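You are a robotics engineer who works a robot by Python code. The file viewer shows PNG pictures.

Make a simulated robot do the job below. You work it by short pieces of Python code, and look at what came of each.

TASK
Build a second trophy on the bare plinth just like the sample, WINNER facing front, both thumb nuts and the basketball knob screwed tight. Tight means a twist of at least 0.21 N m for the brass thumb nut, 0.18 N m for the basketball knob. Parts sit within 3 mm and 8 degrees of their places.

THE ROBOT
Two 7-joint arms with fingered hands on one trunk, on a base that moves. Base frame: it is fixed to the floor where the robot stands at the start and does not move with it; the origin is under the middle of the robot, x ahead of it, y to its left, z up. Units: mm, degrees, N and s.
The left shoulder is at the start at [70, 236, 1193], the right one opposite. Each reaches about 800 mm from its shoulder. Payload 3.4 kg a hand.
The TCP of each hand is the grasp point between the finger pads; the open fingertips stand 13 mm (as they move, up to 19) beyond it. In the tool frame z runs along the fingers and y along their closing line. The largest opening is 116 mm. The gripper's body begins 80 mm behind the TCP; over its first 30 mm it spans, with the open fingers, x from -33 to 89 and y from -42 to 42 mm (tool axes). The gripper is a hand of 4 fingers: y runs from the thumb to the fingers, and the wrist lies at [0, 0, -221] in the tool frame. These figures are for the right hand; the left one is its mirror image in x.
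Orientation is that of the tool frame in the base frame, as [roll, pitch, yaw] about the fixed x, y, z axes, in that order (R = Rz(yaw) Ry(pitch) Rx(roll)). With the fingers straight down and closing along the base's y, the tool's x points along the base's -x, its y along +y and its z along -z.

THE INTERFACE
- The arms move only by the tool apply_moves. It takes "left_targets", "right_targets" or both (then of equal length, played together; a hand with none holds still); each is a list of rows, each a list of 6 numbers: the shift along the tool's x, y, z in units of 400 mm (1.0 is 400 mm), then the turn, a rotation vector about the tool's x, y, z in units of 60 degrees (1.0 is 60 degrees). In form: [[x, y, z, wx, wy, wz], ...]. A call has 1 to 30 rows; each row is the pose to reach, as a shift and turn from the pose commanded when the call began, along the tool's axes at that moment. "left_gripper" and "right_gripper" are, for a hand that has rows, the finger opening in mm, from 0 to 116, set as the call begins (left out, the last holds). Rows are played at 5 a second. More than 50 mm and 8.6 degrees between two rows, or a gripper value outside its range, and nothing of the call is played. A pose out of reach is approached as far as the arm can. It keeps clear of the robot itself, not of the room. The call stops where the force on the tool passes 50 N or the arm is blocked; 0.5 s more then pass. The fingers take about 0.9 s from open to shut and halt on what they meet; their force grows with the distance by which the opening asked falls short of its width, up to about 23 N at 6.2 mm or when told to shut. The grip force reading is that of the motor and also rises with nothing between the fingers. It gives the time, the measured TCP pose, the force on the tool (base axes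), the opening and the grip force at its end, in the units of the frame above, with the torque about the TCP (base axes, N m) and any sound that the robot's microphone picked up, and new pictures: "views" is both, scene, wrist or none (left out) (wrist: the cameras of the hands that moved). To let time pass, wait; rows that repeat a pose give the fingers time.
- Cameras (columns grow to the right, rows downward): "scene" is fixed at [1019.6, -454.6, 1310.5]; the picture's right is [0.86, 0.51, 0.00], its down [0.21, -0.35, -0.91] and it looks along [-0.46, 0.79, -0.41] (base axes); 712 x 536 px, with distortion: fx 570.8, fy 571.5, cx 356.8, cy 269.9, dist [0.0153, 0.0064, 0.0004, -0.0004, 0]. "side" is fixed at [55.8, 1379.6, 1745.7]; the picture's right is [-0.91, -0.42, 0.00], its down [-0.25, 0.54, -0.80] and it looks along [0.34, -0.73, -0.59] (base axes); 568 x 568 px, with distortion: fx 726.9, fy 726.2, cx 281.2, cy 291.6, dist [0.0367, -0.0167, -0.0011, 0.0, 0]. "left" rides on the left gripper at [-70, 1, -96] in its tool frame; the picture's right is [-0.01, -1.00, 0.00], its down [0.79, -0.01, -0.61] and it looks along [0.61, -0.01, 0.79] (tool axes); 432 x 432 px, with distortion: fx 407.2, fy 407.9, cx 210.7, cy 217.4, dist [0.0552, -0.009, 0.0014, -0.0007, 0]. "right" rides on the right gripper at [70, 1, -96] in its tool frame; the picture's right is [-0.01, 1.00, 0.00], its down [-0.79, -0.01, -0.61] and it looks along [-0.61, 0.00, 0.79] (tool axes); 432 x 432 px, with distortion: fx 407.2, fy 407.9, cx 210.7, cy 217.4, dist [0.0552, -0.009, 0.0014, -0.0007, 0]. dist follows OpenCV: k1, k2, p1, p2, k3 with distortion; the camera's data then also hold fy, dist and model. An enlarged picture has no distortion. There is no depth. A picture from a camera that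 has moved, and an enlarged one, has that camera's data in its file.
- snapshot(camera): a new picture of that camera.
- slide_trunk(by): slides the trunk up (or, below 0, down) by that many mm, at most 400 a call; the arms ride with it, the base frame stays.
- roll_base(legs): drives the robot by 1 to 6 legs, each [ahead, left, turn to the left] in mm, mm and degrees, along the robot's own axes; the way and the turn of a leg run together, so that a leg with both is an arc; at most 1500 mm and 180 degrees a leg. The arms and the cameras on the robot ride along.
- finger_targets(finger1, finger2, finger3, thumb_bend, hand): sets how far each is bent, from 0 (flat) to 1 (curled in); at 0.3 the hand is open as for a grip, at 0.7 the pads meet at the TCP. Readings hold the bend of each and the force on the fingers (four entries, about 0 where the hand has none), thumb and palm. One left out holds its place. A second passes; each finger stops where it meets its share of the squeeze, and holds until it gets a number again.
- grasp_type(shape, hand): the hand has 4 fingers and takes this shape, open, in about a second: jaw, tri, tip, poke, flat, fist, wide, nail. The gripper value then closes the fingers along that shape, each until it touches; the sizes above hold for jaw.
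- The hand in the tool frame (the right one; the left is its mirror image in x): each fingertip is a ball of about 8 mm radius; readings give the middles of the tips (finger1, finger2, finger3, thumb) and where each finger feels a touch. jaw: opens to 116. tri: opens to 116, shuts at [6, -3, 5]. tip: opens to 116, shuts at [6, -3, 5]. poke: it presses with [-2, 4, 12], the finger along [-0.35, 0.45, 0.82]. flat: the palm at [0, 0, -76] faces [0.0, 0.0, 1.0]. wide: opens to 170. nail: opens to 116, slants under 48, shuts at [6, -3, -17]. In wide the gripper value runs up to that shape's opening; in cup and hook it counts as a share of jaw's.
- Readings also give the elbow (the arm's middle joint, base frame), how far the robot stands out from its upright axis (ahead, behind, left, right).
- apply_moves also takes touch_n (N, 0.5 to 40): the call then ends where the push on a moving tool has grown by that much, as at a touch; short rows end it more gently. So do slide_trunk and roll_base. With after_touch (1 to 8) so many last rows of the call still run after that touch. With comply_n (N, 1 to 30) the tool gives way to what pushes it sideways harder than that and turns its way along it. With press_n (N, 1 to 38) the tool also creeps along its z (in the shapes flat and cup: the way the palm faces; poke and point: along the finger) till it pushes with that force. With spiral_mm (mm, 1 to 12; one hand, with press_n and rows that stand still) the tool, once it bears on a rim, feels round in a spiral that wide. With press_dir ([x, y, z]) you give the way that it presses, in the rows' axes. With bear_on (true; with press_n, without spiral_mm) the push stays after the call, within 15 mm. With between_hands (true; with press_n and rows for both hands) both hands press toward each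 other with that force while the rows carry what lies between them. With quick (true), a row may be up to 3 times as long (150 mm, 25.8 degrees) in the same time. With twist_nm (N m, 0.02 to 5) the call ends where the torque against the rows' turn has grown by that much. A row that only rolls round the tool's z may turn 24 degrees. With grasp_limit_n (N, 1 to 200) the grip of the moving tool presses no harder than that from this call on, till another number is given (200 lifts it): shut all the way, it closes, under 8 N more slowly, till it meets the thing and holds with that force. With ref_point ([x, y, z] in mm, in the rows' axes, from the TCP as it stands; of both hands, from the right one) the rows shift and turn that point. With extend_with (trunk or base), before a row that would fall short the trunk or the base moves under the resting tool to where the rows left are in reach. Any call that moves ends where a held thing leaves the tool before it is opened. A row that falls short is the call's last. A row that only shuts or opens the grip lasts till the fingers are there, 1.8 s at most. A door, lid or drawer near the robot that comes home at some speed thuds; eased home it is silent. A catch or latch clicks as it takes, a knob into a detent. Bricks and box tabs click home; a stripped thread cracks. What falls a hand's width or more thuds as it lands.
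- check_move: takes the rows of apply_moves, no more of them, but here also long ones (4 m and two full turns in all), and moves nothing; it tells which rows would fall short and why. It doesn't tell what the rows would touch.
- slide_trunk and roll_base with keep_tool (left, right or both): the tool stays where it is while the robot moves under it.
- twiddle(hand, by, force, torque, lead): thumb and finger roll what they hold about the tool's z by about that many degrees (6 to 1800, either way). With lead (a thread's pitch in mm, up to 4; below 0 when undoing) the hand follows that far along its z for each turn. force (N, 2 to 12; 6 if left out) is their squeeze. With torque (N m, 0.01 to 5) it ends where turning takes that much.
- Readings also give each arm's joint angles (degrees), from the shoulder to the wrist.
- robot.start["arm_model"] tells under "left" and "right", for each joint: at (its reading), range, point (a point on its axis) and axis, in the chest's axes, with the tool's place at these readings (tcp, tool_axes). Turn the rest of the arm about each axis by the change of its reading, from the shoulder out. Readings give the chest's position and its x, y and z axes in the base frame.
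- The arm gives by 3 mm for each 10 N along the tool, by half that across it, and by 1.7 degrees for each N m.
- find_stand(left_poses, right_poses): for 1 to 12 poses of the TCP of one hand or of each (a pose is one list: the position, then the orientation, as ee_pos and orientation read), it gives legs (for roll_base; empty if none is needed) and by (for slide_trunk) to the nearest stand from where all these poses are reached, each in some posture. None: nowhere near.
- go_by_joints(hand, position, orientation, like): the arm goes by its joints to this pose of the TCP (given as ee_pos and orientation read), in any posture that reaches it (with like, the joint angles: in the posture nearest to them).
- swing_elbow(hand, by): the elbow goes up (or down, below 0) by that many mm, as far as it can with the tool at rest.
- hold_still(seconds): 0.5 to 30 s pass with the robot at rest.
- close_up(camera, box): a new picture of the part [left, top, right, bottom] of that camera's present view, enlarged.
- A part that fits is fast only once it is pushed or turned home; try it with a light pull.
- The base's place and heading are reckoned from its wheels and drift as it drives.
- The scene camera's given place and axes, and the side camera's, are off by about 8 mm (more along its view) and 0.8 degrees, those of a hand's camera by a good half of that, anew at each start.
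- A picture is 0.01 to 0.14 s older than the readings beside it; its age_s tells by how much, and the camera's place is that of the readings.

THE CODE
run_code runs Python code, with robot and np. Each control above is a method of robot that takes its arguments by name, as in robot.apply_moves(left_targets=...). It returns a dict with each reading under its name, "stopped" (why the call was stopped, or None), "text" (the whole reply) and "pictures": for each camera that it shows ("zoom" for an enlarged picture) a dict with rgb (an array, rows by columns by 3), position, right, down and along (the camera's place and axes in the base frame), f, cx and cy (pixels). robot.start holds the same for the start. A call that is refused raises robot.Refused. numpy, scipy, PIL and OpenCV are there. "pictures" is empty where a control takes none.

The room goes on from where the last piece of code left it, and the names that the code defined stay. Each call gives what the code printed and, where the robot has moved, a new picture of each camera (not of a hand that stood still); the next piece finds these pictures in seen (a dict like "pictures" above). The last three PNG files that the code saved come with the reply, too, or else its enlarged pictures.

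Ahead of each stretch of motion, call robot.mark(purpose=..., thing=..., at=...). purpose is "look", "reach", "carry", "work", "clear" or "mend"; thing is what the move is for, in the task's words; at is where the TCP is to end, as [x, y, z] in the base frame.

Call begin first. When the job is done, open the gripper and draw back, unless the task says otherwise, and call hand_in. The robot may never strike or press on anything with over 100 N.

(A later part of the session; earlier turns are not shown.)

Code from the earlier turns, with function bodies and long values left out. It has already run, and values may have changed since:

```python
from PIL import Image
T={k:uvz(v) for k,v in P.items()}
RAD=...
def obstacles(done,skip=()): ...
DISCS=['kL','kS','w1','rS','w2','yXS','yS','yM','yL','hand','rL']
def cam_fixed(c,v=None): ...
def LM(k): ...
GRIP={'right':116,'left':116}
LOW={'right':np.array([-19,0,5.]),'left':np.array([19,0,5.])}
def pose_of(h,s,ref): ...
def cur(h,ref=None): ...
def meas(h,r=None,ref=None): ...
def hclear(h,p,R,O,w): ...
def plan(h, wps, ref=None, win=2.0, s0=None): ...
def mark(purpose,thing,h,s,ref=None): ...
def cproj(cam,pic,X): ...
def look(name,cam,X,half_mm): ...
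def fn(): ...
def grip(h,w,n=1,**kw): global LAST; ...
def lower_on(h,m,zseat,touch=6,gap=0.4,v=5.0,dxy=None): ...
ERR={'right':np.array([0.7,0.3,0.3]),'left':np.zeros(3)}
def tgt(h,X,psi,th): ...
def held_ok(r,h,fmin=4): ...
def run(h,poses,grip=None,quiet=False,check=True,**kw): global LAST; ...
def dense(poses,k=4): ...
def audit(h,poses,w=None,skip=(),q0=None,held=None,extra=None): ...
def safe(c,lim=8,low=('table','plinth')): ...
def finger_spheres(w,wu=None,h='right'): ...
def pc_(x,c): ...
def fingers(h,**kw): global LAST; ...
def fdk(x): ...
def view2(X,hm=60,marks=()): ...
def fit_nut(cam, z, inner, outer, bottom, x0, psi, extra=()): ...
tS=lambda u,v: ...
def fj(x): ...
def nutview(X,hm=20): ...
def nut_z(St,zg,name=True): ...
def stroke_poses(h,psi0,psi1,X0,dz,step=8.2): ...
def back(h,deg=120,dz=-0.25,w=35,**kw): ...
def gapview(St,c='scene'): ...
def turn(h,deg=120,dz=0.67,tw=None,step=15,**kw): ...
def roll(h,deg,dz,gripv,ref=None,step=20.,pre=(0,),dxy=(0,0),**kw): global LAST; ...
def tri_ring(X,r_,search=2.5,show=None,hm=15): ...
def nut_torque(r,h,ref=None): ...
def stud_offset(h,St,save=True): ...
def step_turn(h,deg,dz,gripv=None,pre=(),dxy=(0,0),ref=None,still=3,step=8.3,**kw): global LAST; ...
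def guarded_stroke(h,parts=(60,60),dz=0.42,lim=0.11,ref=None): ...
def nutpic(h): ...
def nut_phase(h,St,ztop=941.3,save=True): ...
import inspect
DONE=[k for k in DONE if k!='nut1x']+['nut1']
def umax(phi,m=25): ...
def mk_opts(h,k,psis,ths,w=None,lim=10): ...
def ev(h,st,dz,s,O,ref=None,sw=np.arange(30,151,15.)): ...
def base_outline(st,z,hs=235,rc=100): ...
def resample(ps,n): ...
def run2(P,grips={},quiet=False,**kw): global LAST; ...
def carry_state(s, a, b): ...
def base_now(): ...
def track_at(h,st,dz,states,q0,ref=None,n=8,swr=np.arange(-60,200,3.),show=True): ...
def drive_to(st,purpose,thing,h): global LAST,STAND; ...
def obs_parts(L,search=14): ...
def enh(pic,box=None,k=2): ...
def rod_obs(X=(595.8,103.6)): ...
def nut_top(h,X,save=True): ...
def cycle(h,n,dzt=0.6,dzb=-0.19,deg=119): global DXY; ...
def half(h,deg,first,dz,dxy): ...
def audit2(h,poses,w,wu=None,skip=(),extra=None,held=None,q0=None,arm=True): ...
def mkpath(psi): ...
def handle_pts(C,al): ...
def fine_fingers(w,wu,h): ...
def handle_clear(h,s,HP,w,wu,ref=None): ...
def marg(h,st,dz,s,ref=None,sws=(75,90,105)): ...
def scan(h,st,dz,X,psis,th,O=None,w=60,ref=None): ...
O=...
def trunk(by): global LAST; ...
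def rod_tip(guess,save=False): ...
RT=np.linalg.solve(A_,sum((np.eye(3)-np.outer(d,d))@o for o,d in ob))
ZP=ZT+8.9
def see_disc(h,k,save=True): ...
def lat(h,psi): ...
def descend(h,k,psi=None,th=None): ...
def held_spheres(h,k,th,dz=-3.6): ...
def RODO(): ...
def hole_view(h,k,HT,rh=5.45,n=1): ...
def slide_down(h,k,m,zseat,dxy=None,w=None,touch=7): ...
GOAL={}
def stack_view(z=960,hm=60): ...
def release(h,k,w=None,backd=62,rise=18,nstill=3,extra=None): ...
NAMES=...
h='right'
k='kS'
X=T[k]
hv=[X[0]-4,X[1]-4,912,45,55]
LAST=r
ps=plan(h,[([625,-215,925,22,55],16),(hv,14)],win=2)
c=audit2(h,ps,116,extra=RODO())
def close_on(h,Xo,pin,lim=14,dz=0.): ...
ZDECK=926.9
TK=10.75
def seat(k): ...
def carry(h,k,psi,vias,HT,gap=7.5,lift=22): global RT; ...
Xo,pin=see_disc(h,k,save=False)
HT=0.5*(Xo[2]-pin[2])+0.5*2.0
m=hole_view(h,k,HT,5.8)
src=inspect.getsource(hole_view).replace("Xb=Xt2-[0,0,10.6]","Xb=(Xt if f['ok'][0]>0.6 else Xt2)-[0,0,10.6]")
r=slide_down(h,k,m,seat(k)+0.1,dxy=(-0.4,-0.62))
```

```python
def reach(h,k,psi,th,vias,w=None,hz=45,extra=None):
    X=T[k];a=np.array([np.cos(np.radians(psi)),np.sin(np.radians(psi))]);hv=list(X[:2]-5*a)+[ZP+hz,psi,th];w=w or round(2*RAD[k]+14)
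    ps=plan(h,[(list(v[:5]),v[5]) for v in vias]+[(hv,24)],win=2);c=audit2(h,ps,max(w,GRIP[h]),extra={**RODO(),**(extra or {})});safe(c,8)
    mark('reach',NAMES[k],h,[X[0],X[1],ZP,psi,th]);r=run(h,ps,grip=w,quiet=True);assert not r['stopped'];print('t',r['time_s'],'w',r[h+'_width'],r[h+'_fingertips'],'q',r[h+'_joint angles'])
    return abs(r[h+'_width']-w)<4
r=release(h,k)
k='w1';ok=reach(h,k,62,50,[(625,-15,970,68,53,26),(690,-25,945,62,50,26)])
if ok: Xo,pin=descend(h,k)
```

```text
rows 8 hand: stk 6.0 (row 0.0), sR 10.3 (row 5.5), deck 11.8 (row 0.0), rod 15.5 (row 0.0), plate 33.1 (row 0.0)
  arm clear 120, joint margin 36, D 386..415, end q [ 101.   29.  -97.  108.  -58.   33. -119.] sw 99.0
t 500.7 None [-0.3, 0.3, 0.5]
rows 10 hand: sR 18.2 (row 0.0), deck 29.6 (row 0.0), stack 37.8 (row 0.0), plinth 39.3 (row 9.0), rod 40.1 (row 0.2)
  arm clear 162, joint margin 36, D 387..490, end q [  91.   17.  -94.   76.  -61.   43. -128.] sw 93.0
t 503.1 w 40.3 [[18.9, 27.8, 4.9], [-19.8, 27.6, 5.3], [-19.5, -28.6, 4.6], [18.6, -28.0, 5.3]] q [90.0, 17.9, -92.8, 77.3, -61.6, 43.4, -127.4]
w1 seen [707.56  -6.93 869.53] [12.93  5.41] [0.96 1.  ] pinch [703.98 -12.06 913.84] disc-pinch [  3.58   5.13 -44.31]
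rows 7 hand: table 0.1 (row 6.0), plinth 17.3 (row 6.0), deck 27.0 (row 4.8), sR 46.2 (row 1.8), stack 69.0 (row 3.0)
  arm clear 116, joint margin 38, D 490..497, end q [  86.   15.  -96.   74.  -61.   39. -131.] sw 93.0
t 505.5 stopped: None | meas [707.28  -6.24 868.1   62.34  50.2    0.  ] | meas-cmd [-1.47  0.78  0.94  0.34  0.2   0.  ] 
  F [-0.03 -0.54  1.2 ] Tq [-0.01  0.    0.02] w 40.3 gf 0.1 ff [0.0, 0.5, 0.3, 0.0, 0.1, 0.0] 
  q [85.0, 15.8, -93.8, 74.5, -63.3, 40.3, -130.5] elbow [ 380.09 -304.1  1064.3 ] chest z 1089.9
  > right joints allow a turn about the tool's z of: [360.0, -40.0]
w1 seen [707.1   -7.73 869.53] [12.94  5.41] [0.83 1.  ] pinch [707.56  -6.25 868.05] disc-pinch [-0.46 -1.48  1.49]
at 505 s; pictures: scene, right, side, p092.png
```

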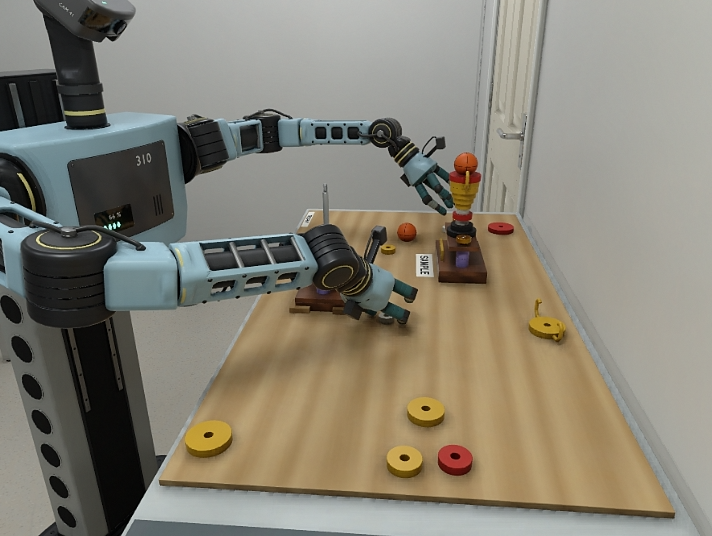

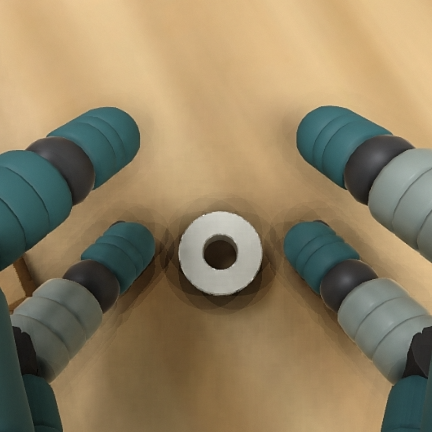

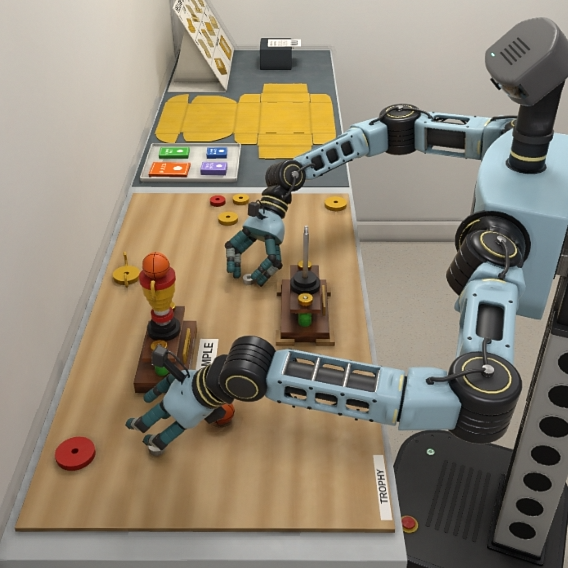

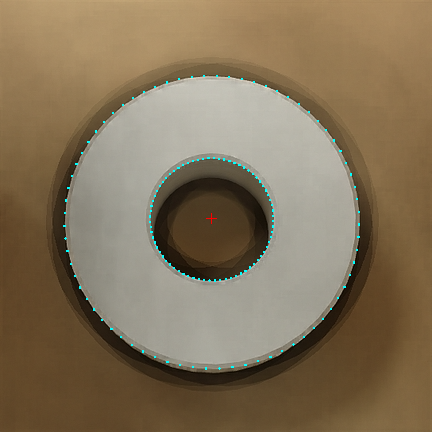

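```python
src=inspect.getsource(close_on).replace('n=int(np.ceil(GRIP[h]/7))+1','n=int(np.ceil(GRIP[h]/5.5))+1');exec(src)
ERR['right']=np.array([-0.9,0,1.2])
r=close_on(h,Xo,pin,dz=0.2);Xo,pin=see_disc(h,k,save=False);HT=0.5*(Xo[2]-pin[2])+0.5*2.2
r=carry(h,k,68,[(675,5,1020,64,44),(603,72,1084,68,36)],HT)
m=hole_view(h,k,HT,5.45)
```

```text
t 507.8 ff [0.0, 10.5, 10.5, 0.1, 0.1, 0.0] F [1.1, 0.5, -0.1] tips [[19.3, 5.6, 5.3], [-19.7, 19.2, 3.8], [-18.9, -17.2, 4.5], [19.3, -4.5, 4.0]]
w1 seen [708.44  -8.26 869.53] [13.09  5.48] [0.56 0.93] pinch [707.84  -8.03 869.2 ] disc-pinch [ 0.61 -0.23  0.33]
rows 12 hand: table 2.4 (row 0.0), rod 6.6 (row 11.0), plinth 21.5 (row 0.0), deck 34.9 (row 2.2), sR 47.9 (row 2.8)
  arm clear 119, joint margin 36, D 438..497, end q [107.  13. -82.  93. -65.  50. -99.] sw 96.0
t 510.8 m-c [-2.08  0.49  0.77  0.13 -0.1  -0.26] rod [ 594.74  103.42 1060.94] [1.]
pinch [ 593.56  104.27 1077.23] top [ 594.15  103.87 1078.5 ] [13.01  5.87] [0.53 0.99] hole [ 594.14  103.83 1078.5 ] [5.45] 
tip [ 594.17  103.82 1060.94] [3.29] [0.44] tip-bottom [ 0.02 -0.   -6.95]
at 511 s; pictures: scene, right, side, p093.png
```

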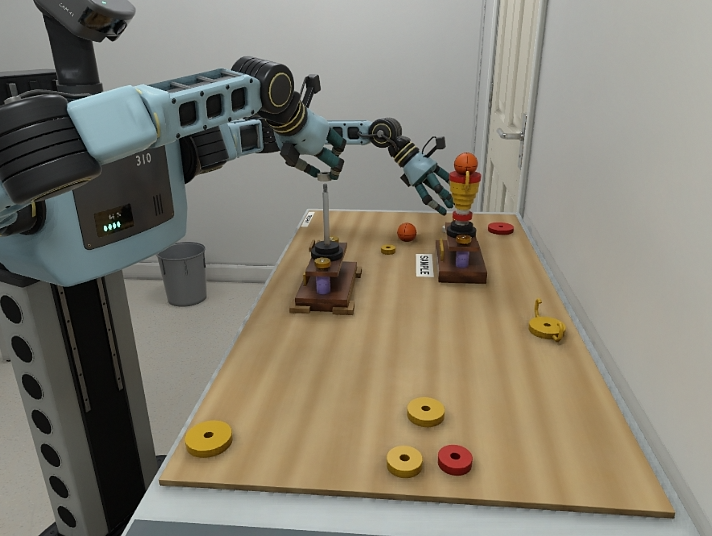

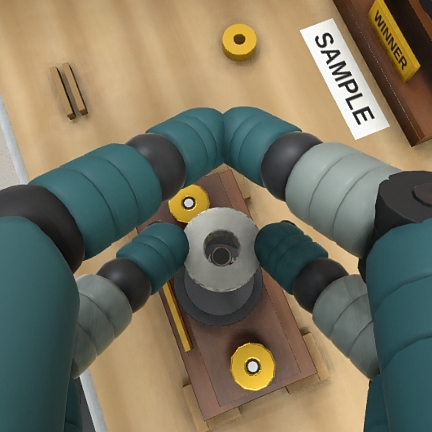

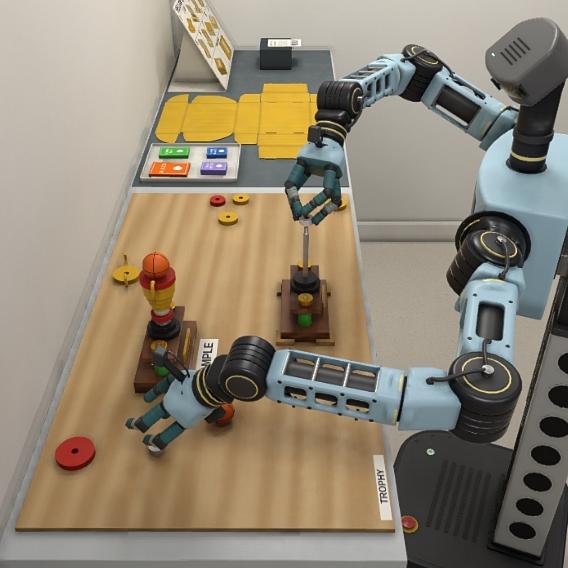

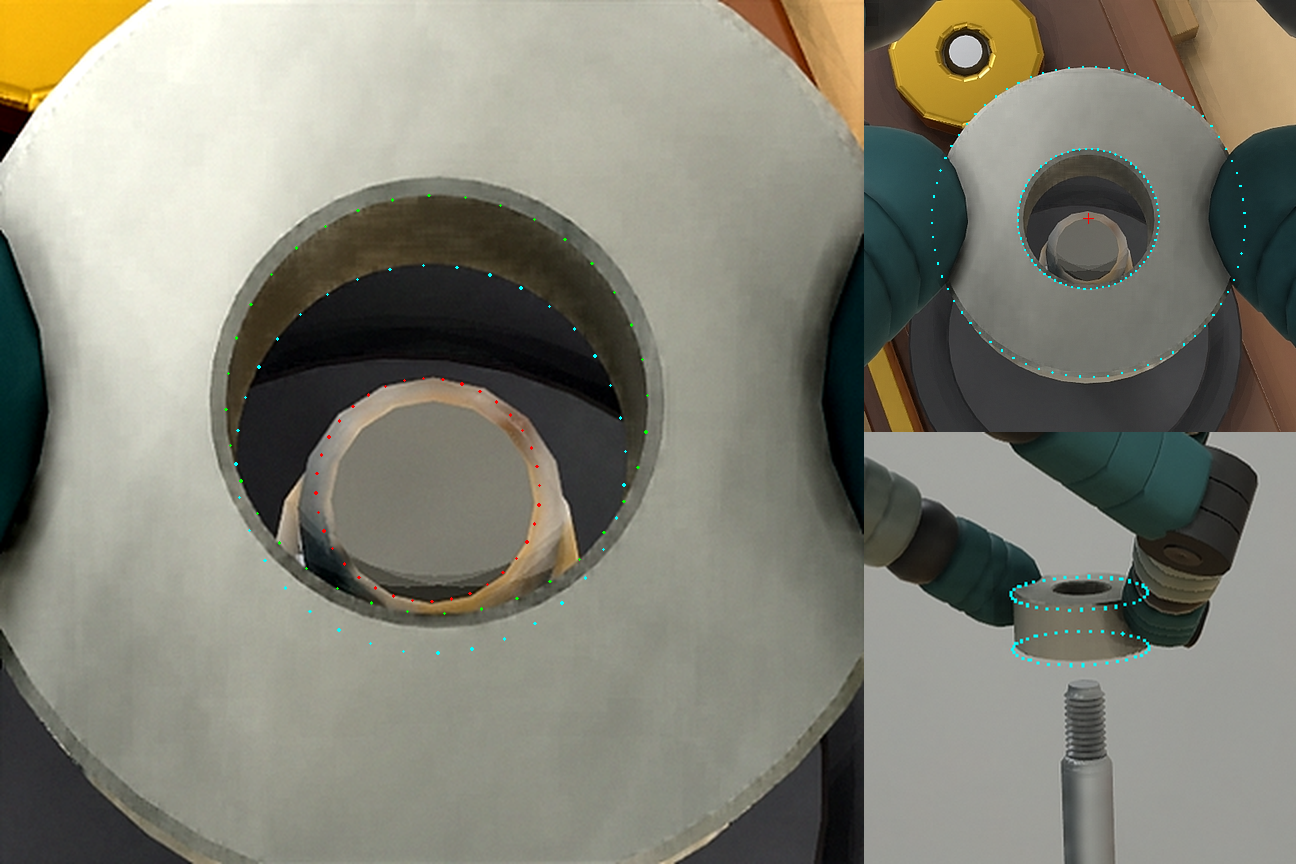

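```python
def seated(h,r): return cur(h)[2]-GOAL[h][2]<1.6
r=slide_down(h,k,m,seat(k)+0.4,dxy=(-0.03,-0.4));assert seated(h,r)
r=release(h,k)
k='rS';ok=reach(h,k,18,55,[(620,-60,985,58,51,40),(760,-300,950,22,55,46)],w=51)
stack_view(960,45)
if ok: Xo,pin=descend(h,k)
```

```text
rows 24 hand: rod 4.5 (row 2.8), deck 23.5 (row 23.0), sR 29.2 (row 23.0), sL 32.1 (row 23.0), plate 48.9 (row 23.0)
  arm clear 114, joint margin 37, D 414..437, end q [102.  15. -97. 101. -72.  34. -99.] sw 102.0
t 516.1 stopped: None | meas [594.63 103.66 958.73  68.11  50.    -0.19] | meas-cmd [-0.98  0.64  1.25  0.11  0.   -0.19] 
  F [ 0.47 -0.66 -0.1 ] Tq [0.   0.01 0.01] w 3.5 gf 14.1 ff [0.0, 12.2, 12.2, 0.0, 0.1, 0.0] 
  q [105.3, 14.7, -99.2, 101.5, -69.1, 32.3, -99.8] elbow [ 379.11 -297.91 1153.3 ] chest z 1088.0
  > right joints allow a turn about the tool's z of: [360.0, -70.0]
left to go 0.0
rows 8 hand: stk 6.0 (row 0.0), rod 14.0 (row 0.0), sR 19.2 (row 5.0), deck 23.6 (row 0.0), sL 32.3 (row 0.0)
  arm clear 114, joint margin 34, D 380..414, end q [ 109.   27. -100.  110.  -62.   34. -107.] sw 105.0
t 518.8 None [-0.6, 0.5, -0.6]
rows 14 hand: sR 29.9 (row 0.0), rod 37.7 (row 0.0), rS 37.9 (row 13.0), stack 39.3 (row 0.0), deck 42.9 (row 0.0)
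  arm clear 147, joint margin 35, D 381..538, end q [  92.   32. -100.   55.  -57.   32. -123.] sw 99.0
t 522.2 w 50.8 [[18.5, 33.7, 5.2], [-18.4, 32.9, 5.5], [-18.7, -33.1, 5.5], [18.8, -33.3, 4.9]] q [89.6, 33.2, -95.5, 57.0, -62.2, 33.4, -120.7]
rS seen [ 799.18 -336.19  869.6 ] [18.93  5.41] [0.93 0.92] pinch [ 792.65 -335.58  914.3 ] disc-pinch [  6.53  -0.61 -44.7 ]
rows 7 hand: table -0.4 (row 6.0), yM 17.8 (row 6.0), yS 20.7 (row 6.0), yL 132.3 (row 6.0), wall 195.9 (row 3.0)
  arm clear 101, joint margin 42, D 540..549, end q [  84.   28.  -96.   49.  -56.   31. -130.] sw 96.0
t 524.7 stopped: None | meas [ 801.51 -337.46  867.96   18.24   55.1     0.  ] | meas-cmd [1.47 1.16 1.26 0.24 0.1  0.  ] 
  F [-0.13 -0.05 -0.4 ] Tq [ 0.    0.01 -0.02] w 50.8 gf 0.0 ff [0.0, 0.1, 0.1, 0.0, 0.0, 0.0] 
  q [83.0, 29.0, -92.2, 49.6, -60.2, 31.9, -128.2] elbow [ 342.54 -352.71 1059.1 ] chest z 1091.5
  > right joints allow a turn about the tool's z of: [340.0, -40.0]
rS seen [ 798.51 -336.67  869.6 ] [18.87  5.4 ] [0.71 0.76] pinch [ 801.69 -337.34  867.9 ] disc-pinch [-3.18  0.67  1.7 ]
at 525 s; pictures: scene, right, side, p094.png, p095.png
```

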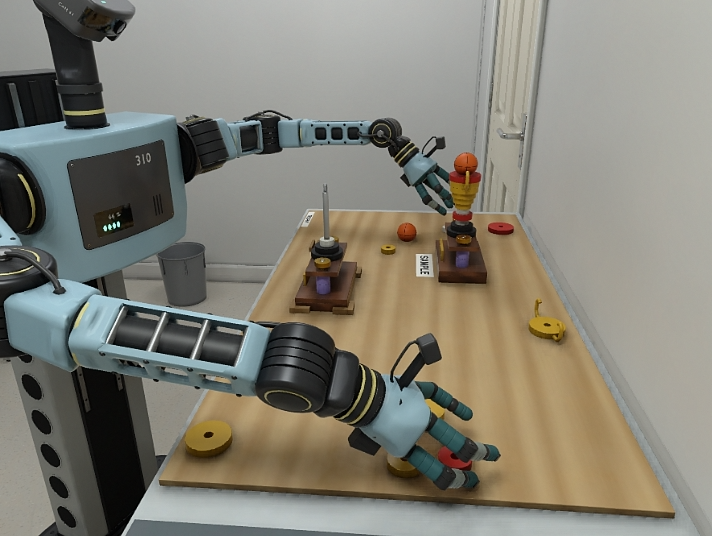

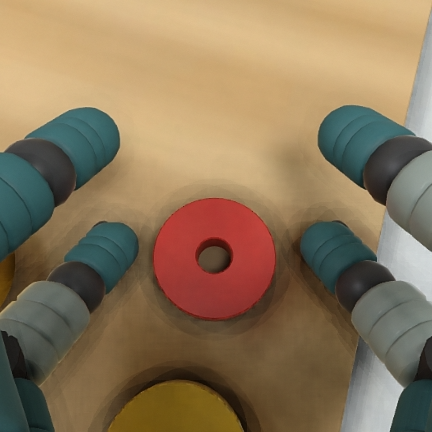

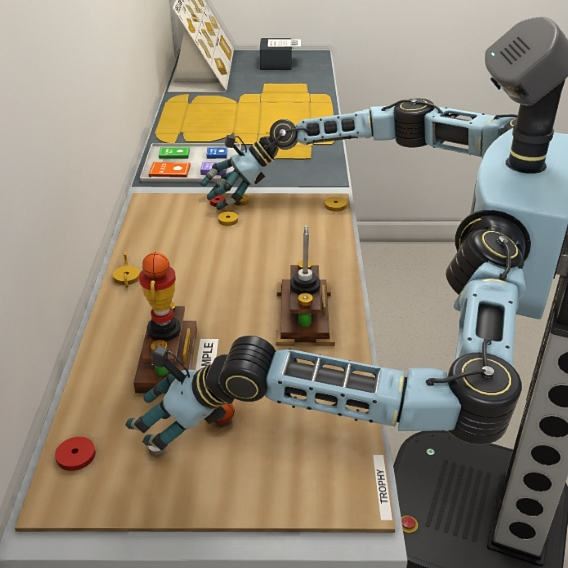

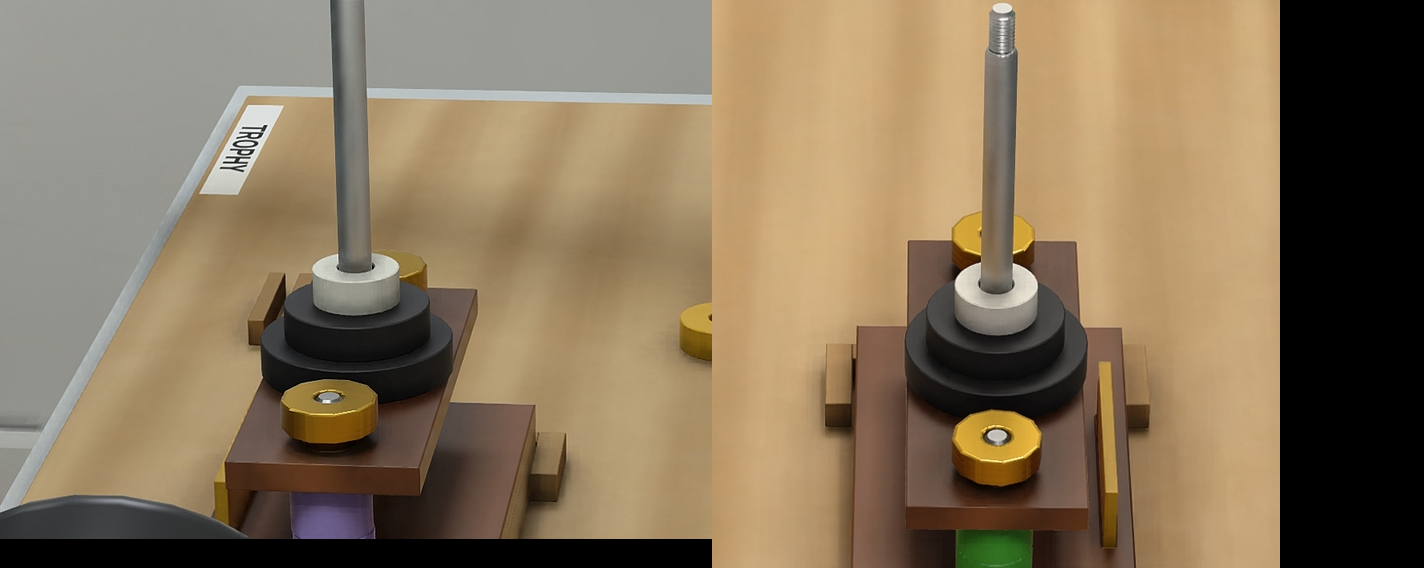

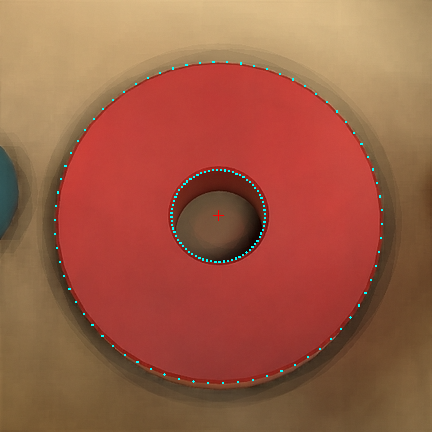

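```python
ERR['right']=np.array([-1.2,0.2,1.0])
r=close_on(h,Xo,pin,dz=0.);Xo,pin=see_disc(h,k,save=False);HT=0.5*(Xo[2]-pin[2])+0.5*2.0
r=carry(h,k,62,[(700,-130,1020,42,47),(592,58,1084,60,38)],HT)
m=hole_view(h,k,HT,5.45)
```

```text
t 527.5 ff [0.0, 12.8, 12.6, 0.0, 0.1, 0.0] F [0.2, -0.1, -0.9] tips [[19.0, 6.0, 3.3], [-19.5, 24.2, 4.1], [-19.1, -23.3, 4.0], [18.7, -5.3, 3.2]]
rS seen [ 797.49 -335.83  869.6 ] [18.88  5.83] [0.62 1.  ] pinch [ 797.86 -335.52  867.1 ] disc-pinch [-0.37 -0.31  2.5 ]
rows 19 hand: table 1.5 (row 0.0), rod 5.8 (row 18.0), yS 16.4 (row 0.5), yM 21.7 (row 0.0), stack 109.3 (row 18.0)
  arm clear 104, joint margin 39, D 398..547, end q [104.  16. -81. 101. -78.  45. -86.] sw 93.0
t 532.2 m-c [-3.06 -0.05  1.86 -0.06  0.1   0.  ] rod [ 594.74  103.42 1060.94] [1.]
pinch [ 593.16  102.89 1077.13] top [ 593.27  102.67 1079.38] [18.93  5.85] [0.82 0.83] hole [ 593.29  102.68 1079.38] [5.85] 
tip [ 594.12  103.04 1060.94] [2.95] [0.86] tip-bottom [ 0.85  0.36 -7.84]
at 533 s; pictures: scene, right, side, p096.png
```

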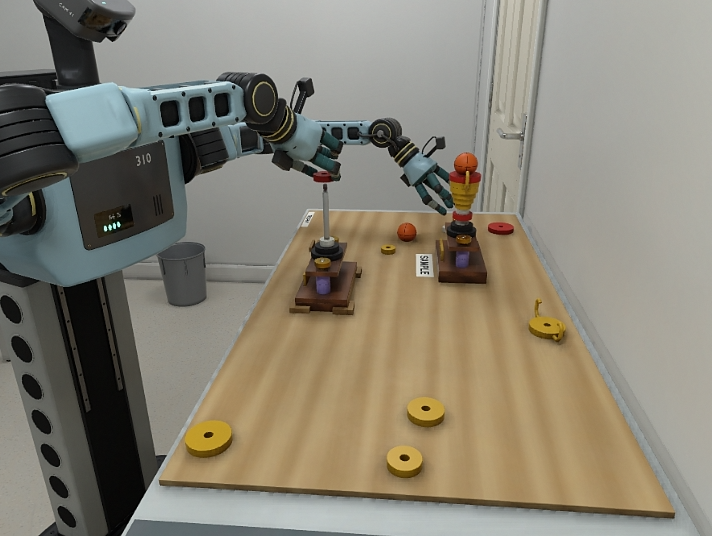

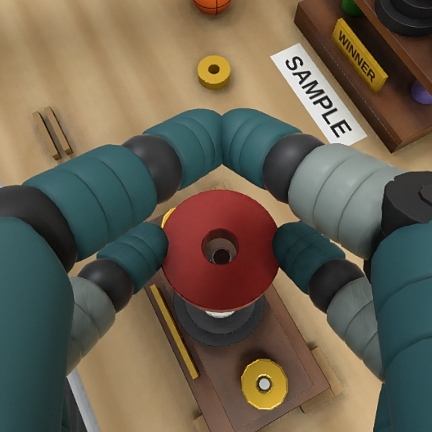

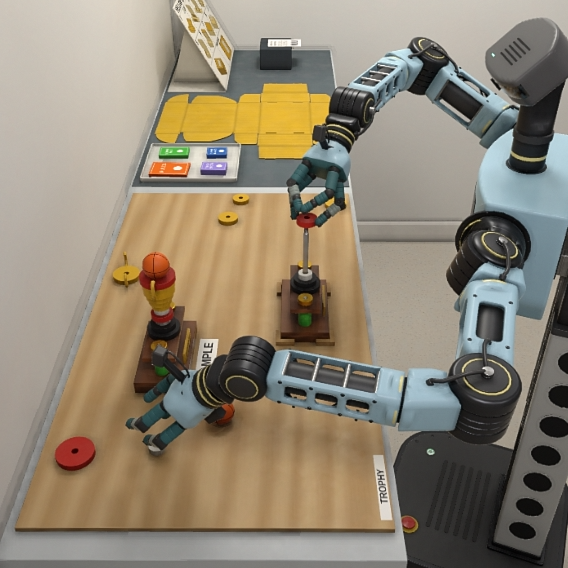

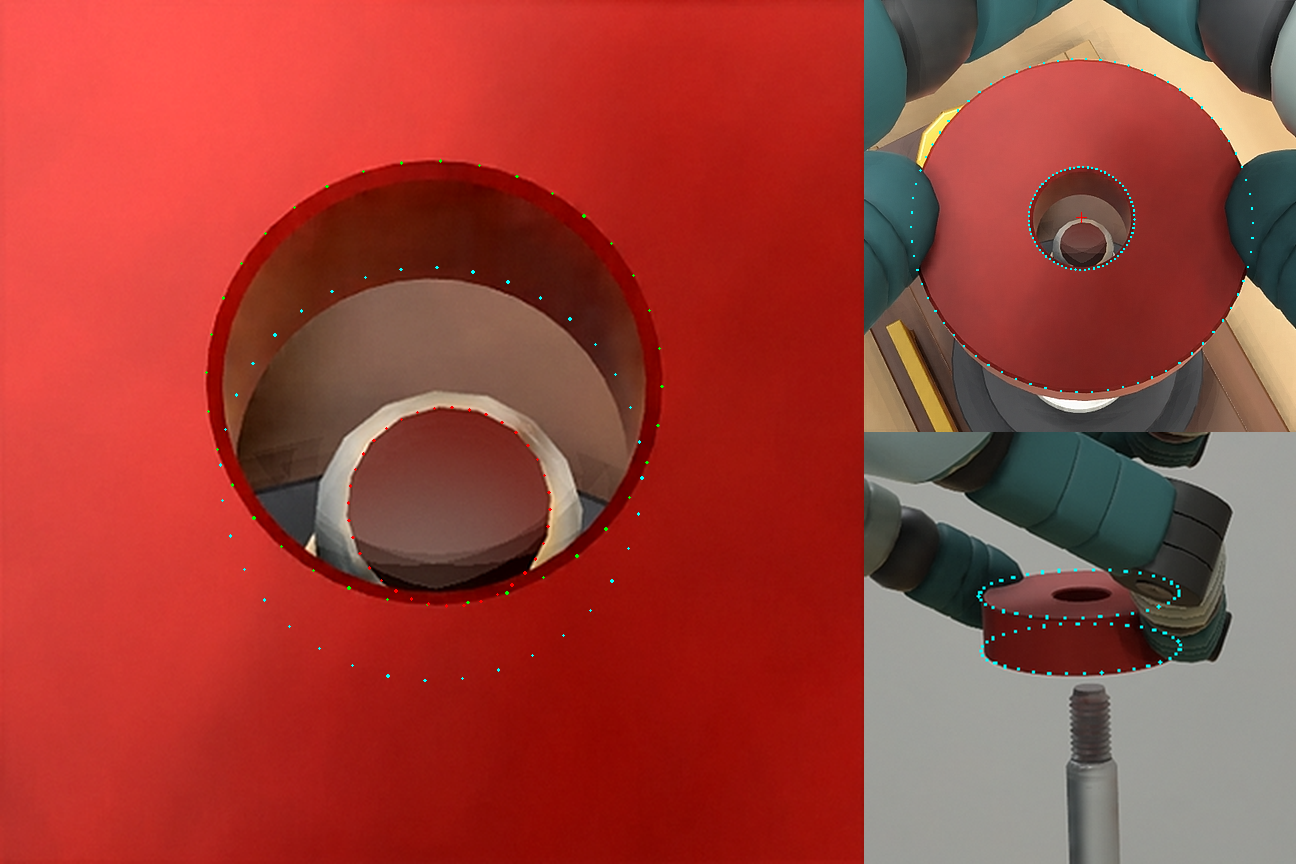

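```python
r=slide_down(h,k,m,seat(k)+0.3);assert seated(h,r)
r=release(h,k)
ok=reach(h,'yS',22,48,[(610,-70,995,52,53,40),(712,-310,950,26,48,46)],w=54)
stack_view(965,45)
h='left';k='w2';mark('reach',NAMES[k],h,[T[k][0],T[k][1],ZP,-18,48])
LAST=LAST;Xo,pin=descend(h,k)
```

```text
rows 22 hand: rod 7.3 (row 9.5), deck 32.5 (row 21.0), sL 33.7 (row 21.0), sR 33.8 (row 21.0), plate 56.5 (row 21.0)
  arm clear 125, joint margin 38, D 393..413, end q [ 108.   16. -102.  106.  -81.   24.  -83.] sw 108.0
t 539.7 stopped: None | meas [595.   103.42 967.25  61.96  55.2   -0.06] | meas-cmd [-1.78 -0.17  0.78 -0.04  0.2  -0.06] 
  F [-0.42 -0.91  3.9 ] Tq [-0.04  0.02  0.01] w 9.1 gf 14.0 ff [0.0, 12.3, 12.3, 0.0, 0.0, 0.0] 
  q [111.5, 16.3, -105.8, 107.5, -78.6, 20.1, -83.1] elbow [ 365.47 -301.17 1181.1 ] chest z 1090.1
  > right joints allow a turn about the tool's z of: [360.0, -90.0]
left to go 0.0
rows 8 hand: stk 6.0 (row 0.0), rod 20.0 (row 0.0), sR 27.7 (row 4.8), deck 32.6 (row 0.0), sL 33.9 (row 0.0)
  arm clear 125, joint margin 28, D 354..394, end q [ 112.   29. -104.  116.  -73.   25.  -91.] sw 108.0
t 542.5 None [0.7, -0.4, -0.4]
rows 14 hand: stack 37.7 (row 0.0), sR 37.9 (row 0.0), yS 38.0 (row 13.0), rod 38.9 (row 0.0), table 45.9 (row 13.0)
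  arm clear 167, joint margin 28, D 354..512, end q [  96.   41. -102.   68.  -62.   40. -119.] sw 99.0
t 545.8 w 53.6 [[18.3, 35.2, 4.2], [-19.0, 35.4, 4.3], [-19.3, -35.4, 5.5], [19.0, -35.0, 4.3]] q [95.7, 41.5, -101.4, 67.9, -61.6, 39.7, -119.3]
w2 seen [832.5  449.32 869.73] [12.99  5.4 ] [0.89 0.96] pinch [826.28 451.49 913.63] disc-pinch [  6.22  -2.17 -43.91]
rows 7 hand: table 2.3 (row 6.0), ball 23.8 (row 5.8), rL 60.1 (row 6.0), splinth 71.9 (row 6.0), sdeck 75.3 (row 5.5)
  arm clear 121, joint margin 32, D 430..436, end q [ 110.  104. -115.   94.  -89.   37.  -98.] sw 90.0
t 548.1 stopped: None | meas [831.94 448.14 868.58 -18.13  47.7   -0.34] | meas-cmd [-1.64  0.45 -0.78 -0.13 -0.3  -0.34] 
  F [-0.54  0.25  0.6 ] Tq [ 0.02 -0.03 -0.01] w 39.6 gf 0.1 ff [0.1, 1.1, 0.0, 0.0, 0.1, 0.0] 
  q [104.6, 103.7, -110.6, 94.3, -87.5, 36.2, -98.3] elbow [ 386.97  542.94 1070.3 ] chest z 1089.1
  > left joints allow a turn about the tool's z of: [70.0, -270.0]
w2 seen [832.73 449.31 869.73] [12.98  5.4 ] [1.   0.93] pinch [832.03 448.08 868.51] disc-pinch [0.7  1.23 1.21]
at 548 s; pictures: scene, right, left, side, p097.png, p098.png
```

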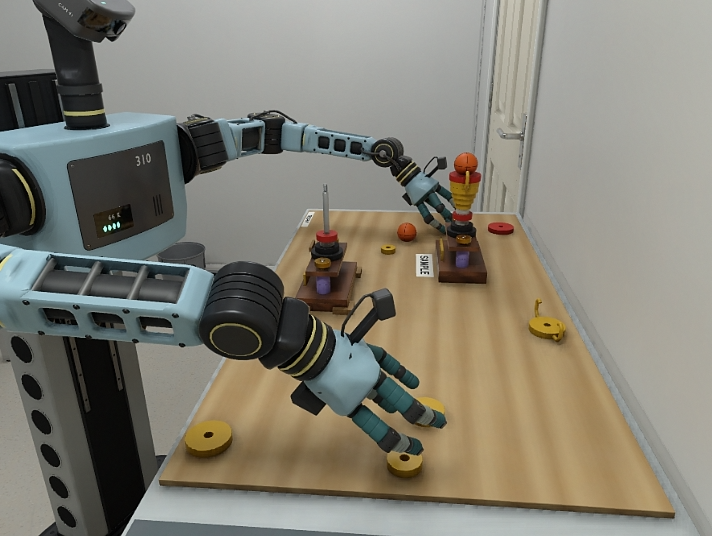

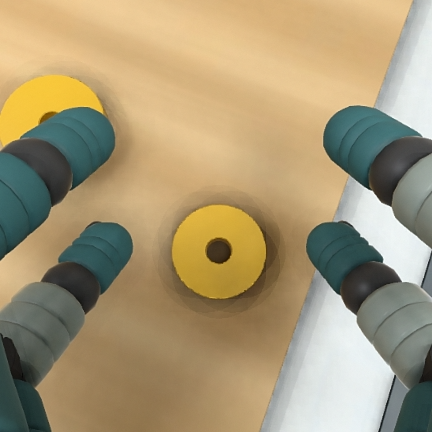

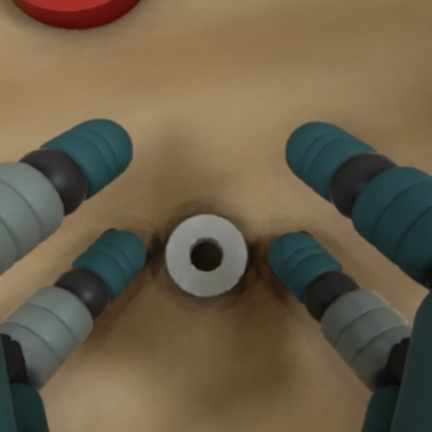

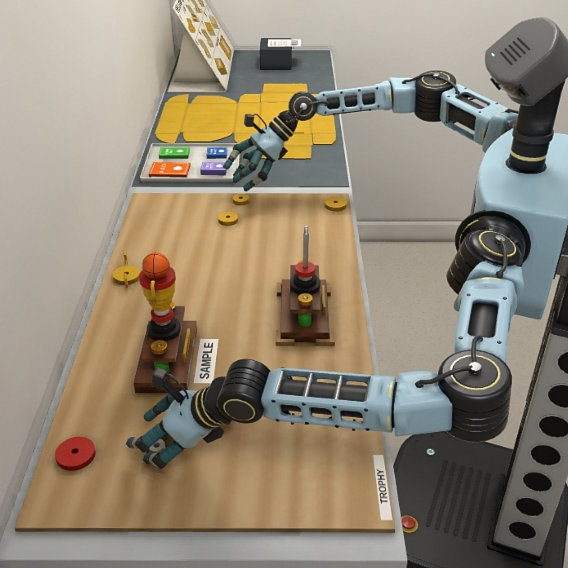

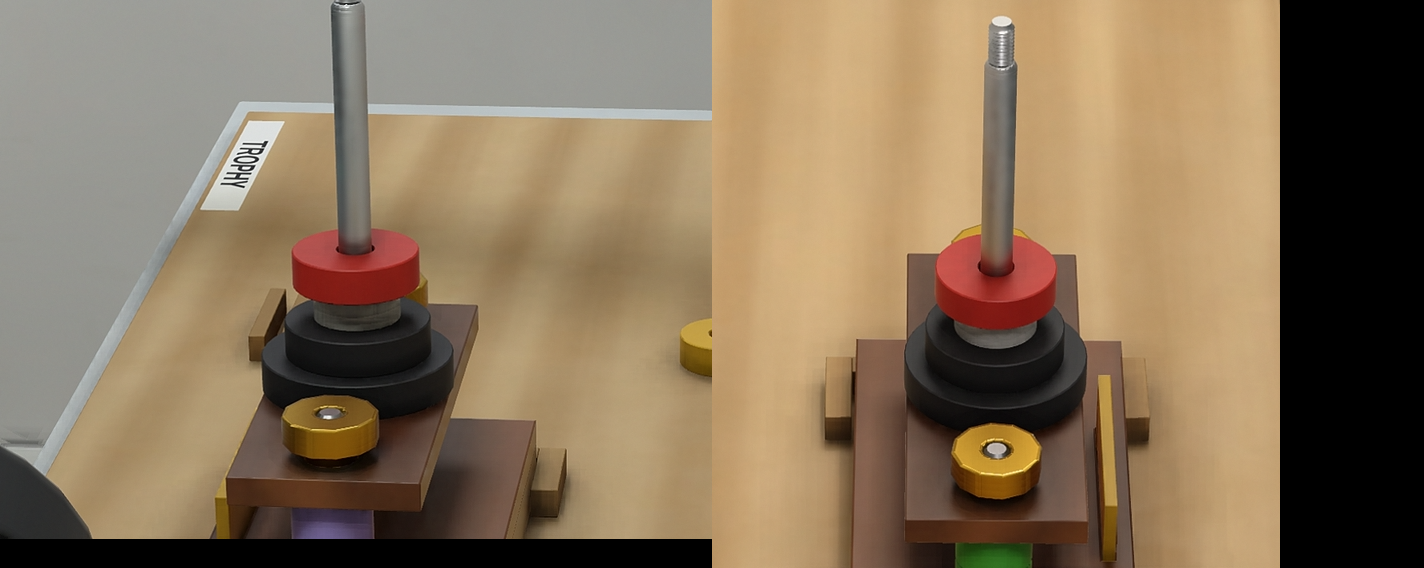

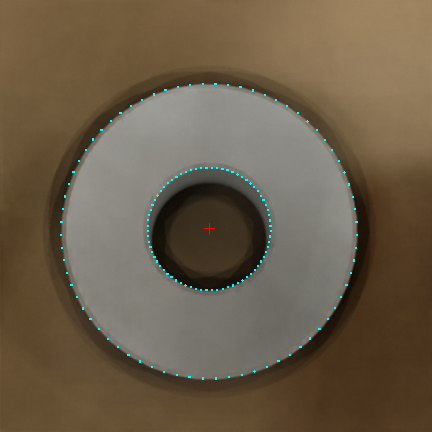

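```python
ERR['left']=np.array([0.,1.7,-0.7])
r=close_on(h,Xo,pin,dz=0.2);Xo,pin=see_disc(h,k,save=False);HT=0.5*(Xo[2]-pin[2])+0.5*1.3
r=carry(h,k,-96,[(728,345,1010,-52,46),(608,150,1084,-92,40)],HT,lift=30)
m=hole_view(h,k,HT,5.8)
```

```text
t 551.9 ff [0.0, 13.2, 12.8, 0.1, 0.1, 0.1] F [1.3, 0.1, -0.3] tips [[-19.3, 5.7, 3.5], [18.7, 19.0, 4.8], [18.2, -17.9, 4.4], [-18.2, -4.0, 2.9]]
w2 seen [832.02 450.28 869.73] [13.    5.41] [0.74 0.74] pinch [831.85 448.33 867.35] disc-pinch [0.17 1.94 2.37]
rows 18 hand: table 4.6 (row 0.0), rod 8.0 (row 17.0), ball 30.5 (row 0.0), rL 68.0 (row 0.0), splinth 76.3 (row 0.0)
  arm clear 123, joint margin 10, D 333..435, end q [ 137.   82. -110.  121.  -44.   68. -122.] sw 84.0
t 556.6 m-c [ 0.76 -0.06  1.71 -0.15  0.1  -0.53] rod [ 594.79  103.66 1060.94] [1.]
pinch [ 594.84  102.45 1079.1 ] top [ 596.81  102.41 1080.94] [13.    5.42] [0.67 0.89] hole [ 596.8   102.43 1080.94] [5.43] 
tip [ 594.89  102.22 1060.94] [3.34] [0.36] tip-bottom [-1.92 -0.19 -9.4 ]
at 557 s; pictures: scene, left, side, p099.png
```

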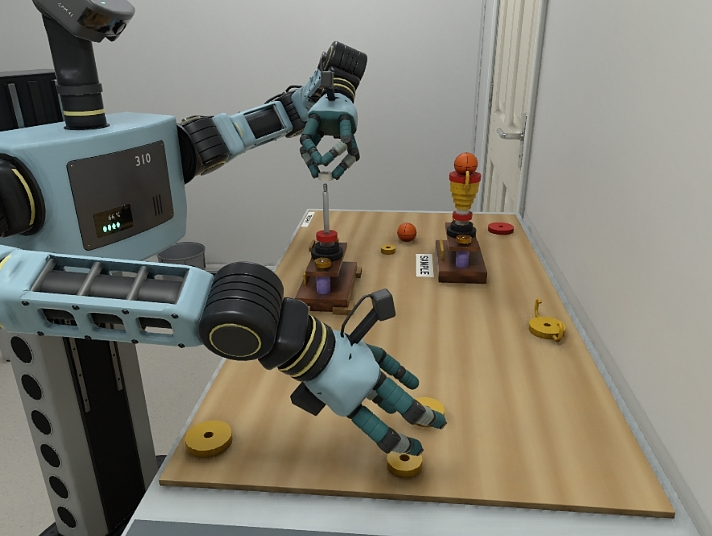

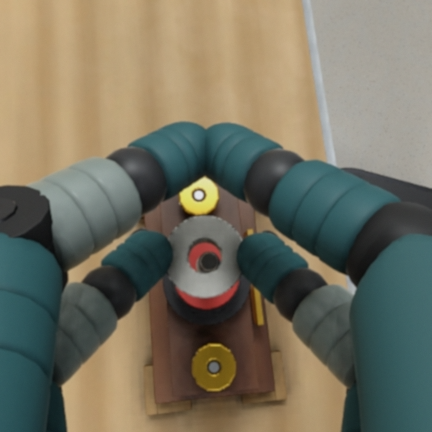

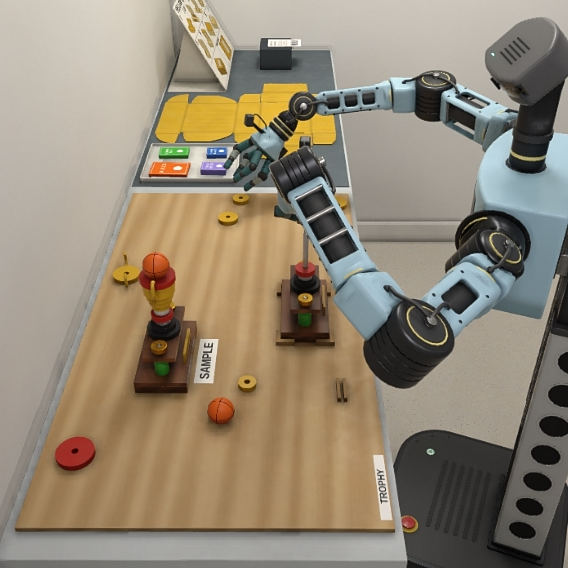

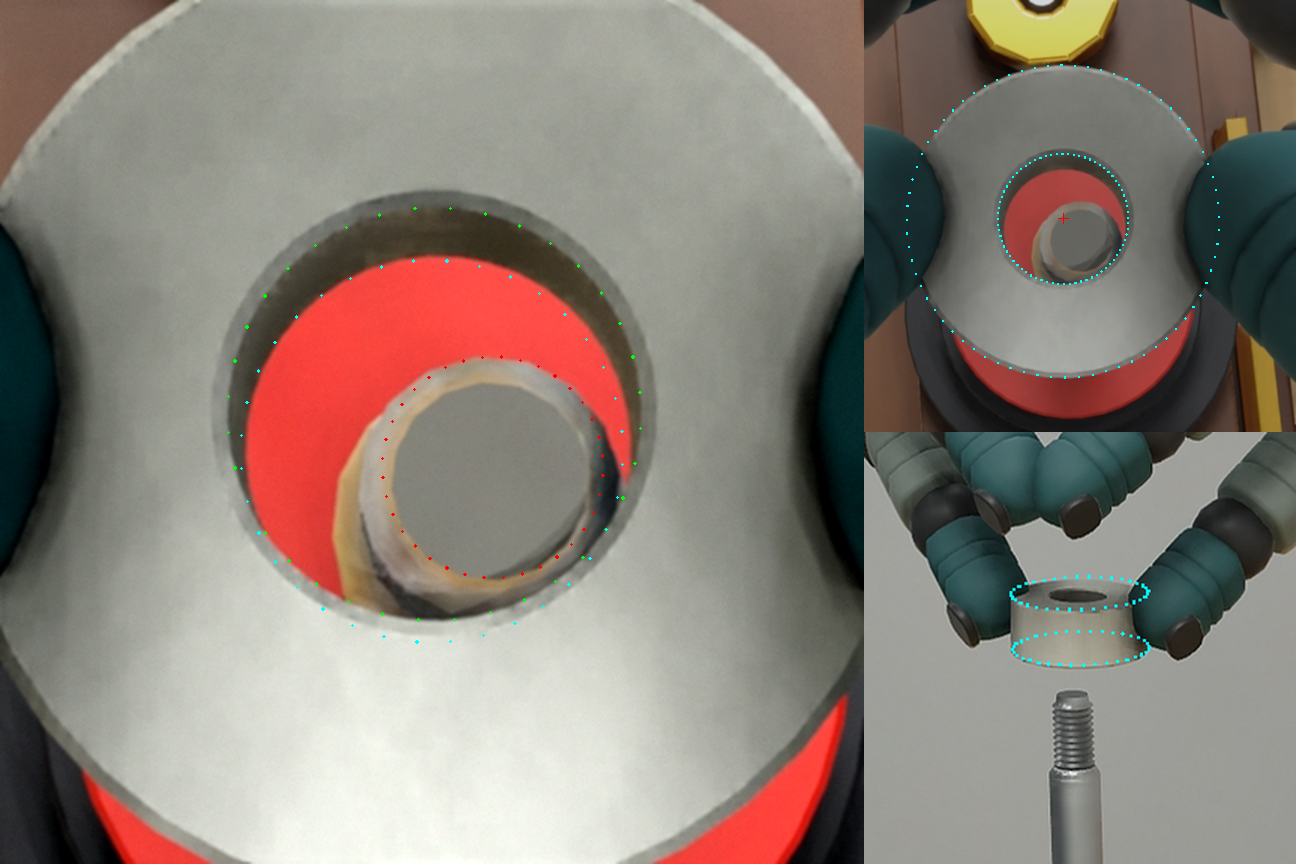

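```python
r=slide_down(h,k,m,seat(k)+0.3,dxy=(-1.82,0.23));assert seated(h,r)
r=release(h,k,w=45)
k='yXS';O=obstacles(DONE,skip=[k,'table']);stN=base_now()
for th in(38,42,46):
    print(th,[(psi,round(hclear(h,*pose_of(h,[T[k][0],T[k][1],ZP,psi,th],LOW[h]),O,45)[0]),round(marg(h,stN,-100,[T[k][0],T[k][1],ZP,psi,th],sws=(60,75,90,105))[0])) for psi in range(-120,1,10)])
stack_view(975,45)
```

```text
rows 21 hand: rod 3.9 (row 3.2), deck 43.8 (row 20.0), sR 46.9 (row 20.0), sL 48.7 (row 20.0), plate 67.3 (row 20.0)
  arm clear 120, joint margin 14, D 298..330, end q [  24.   85.  -11.  130.  -59.   62. -126.] sw 81.0
t 561.6 stopped: stopped in row 21 (left hand): the force on the tool changed by as much as was asked; the commanded pose now lies on the row's line, as far along as the tool got | meas [592.32 104.15 980.69 -96.06  48.3   -0.27] | meas-cmd [-0.06  1.9  -0.77 -0.06  0.3  -0.27] 
  F [ 2.43 -0.47  0.4 ] Tq [ 0.01 -0.05  0.  ] w 6.2 gf 13.6 ff [0.0, 15.1, 11.9, 0.0, 0.0, 0.0] 
  q [109.1, 88.8, -97.4, 129.8, -53.8, 58.9, -128.9] elbow [ 451.38  519.   1099.1 ] chest z 1089.0
  > left joints allow a turn about the tool's z of: [40.0, -300.0]
  > stopped in row 21 (left hand): the force on the tool changed by as much as was asked; the commanded pose now lies on the row's line, as far along as the tool got
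left to go 3.7
Traceback (most recent call last):
  File "code166", line 1, in <module>
    r=slide_down(h,k,m,seat(k)+0.3,dxy=(-1.82,0.23));assert seated(h,r)
                                                            ~~~~~~^^^^^
AssertionError
at 562 s; pictures: scene, left, side
```

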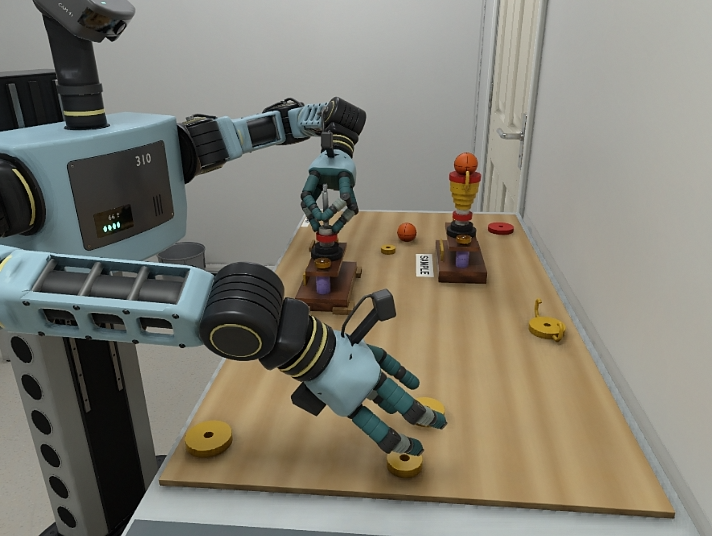

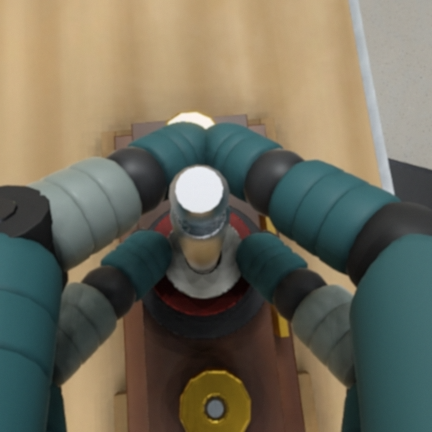

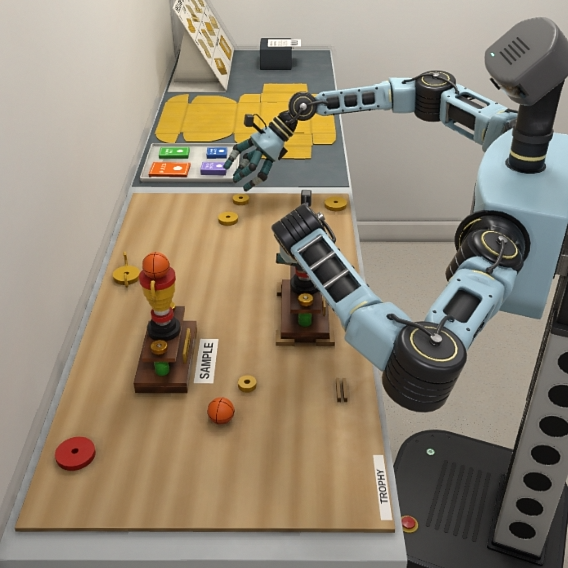

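```python
cf=cam_fixed('scene');X=np.array([RT[0],RT[1],972.]);z=look('scene',cf,X,20);u,v=cproj(cf,z,X);b=(int(u-108),int(v-108),int(u+108),int(v+108))
Image.fromarray(z['rgb']).crop(b).resize((864,864),Image.LANCZOS).save(fn());print(cur(h),GOAL[h],meas(h))
```

```text
[592.37 102.25 981.46 -96.    48.    -0.  ] [592.37 102.25 977.77 -96.    48.    -0.  ] [592.32 104.15 980.69 -96.06  48.3   -0.27]
at 562 s; pictures: p100.png
```

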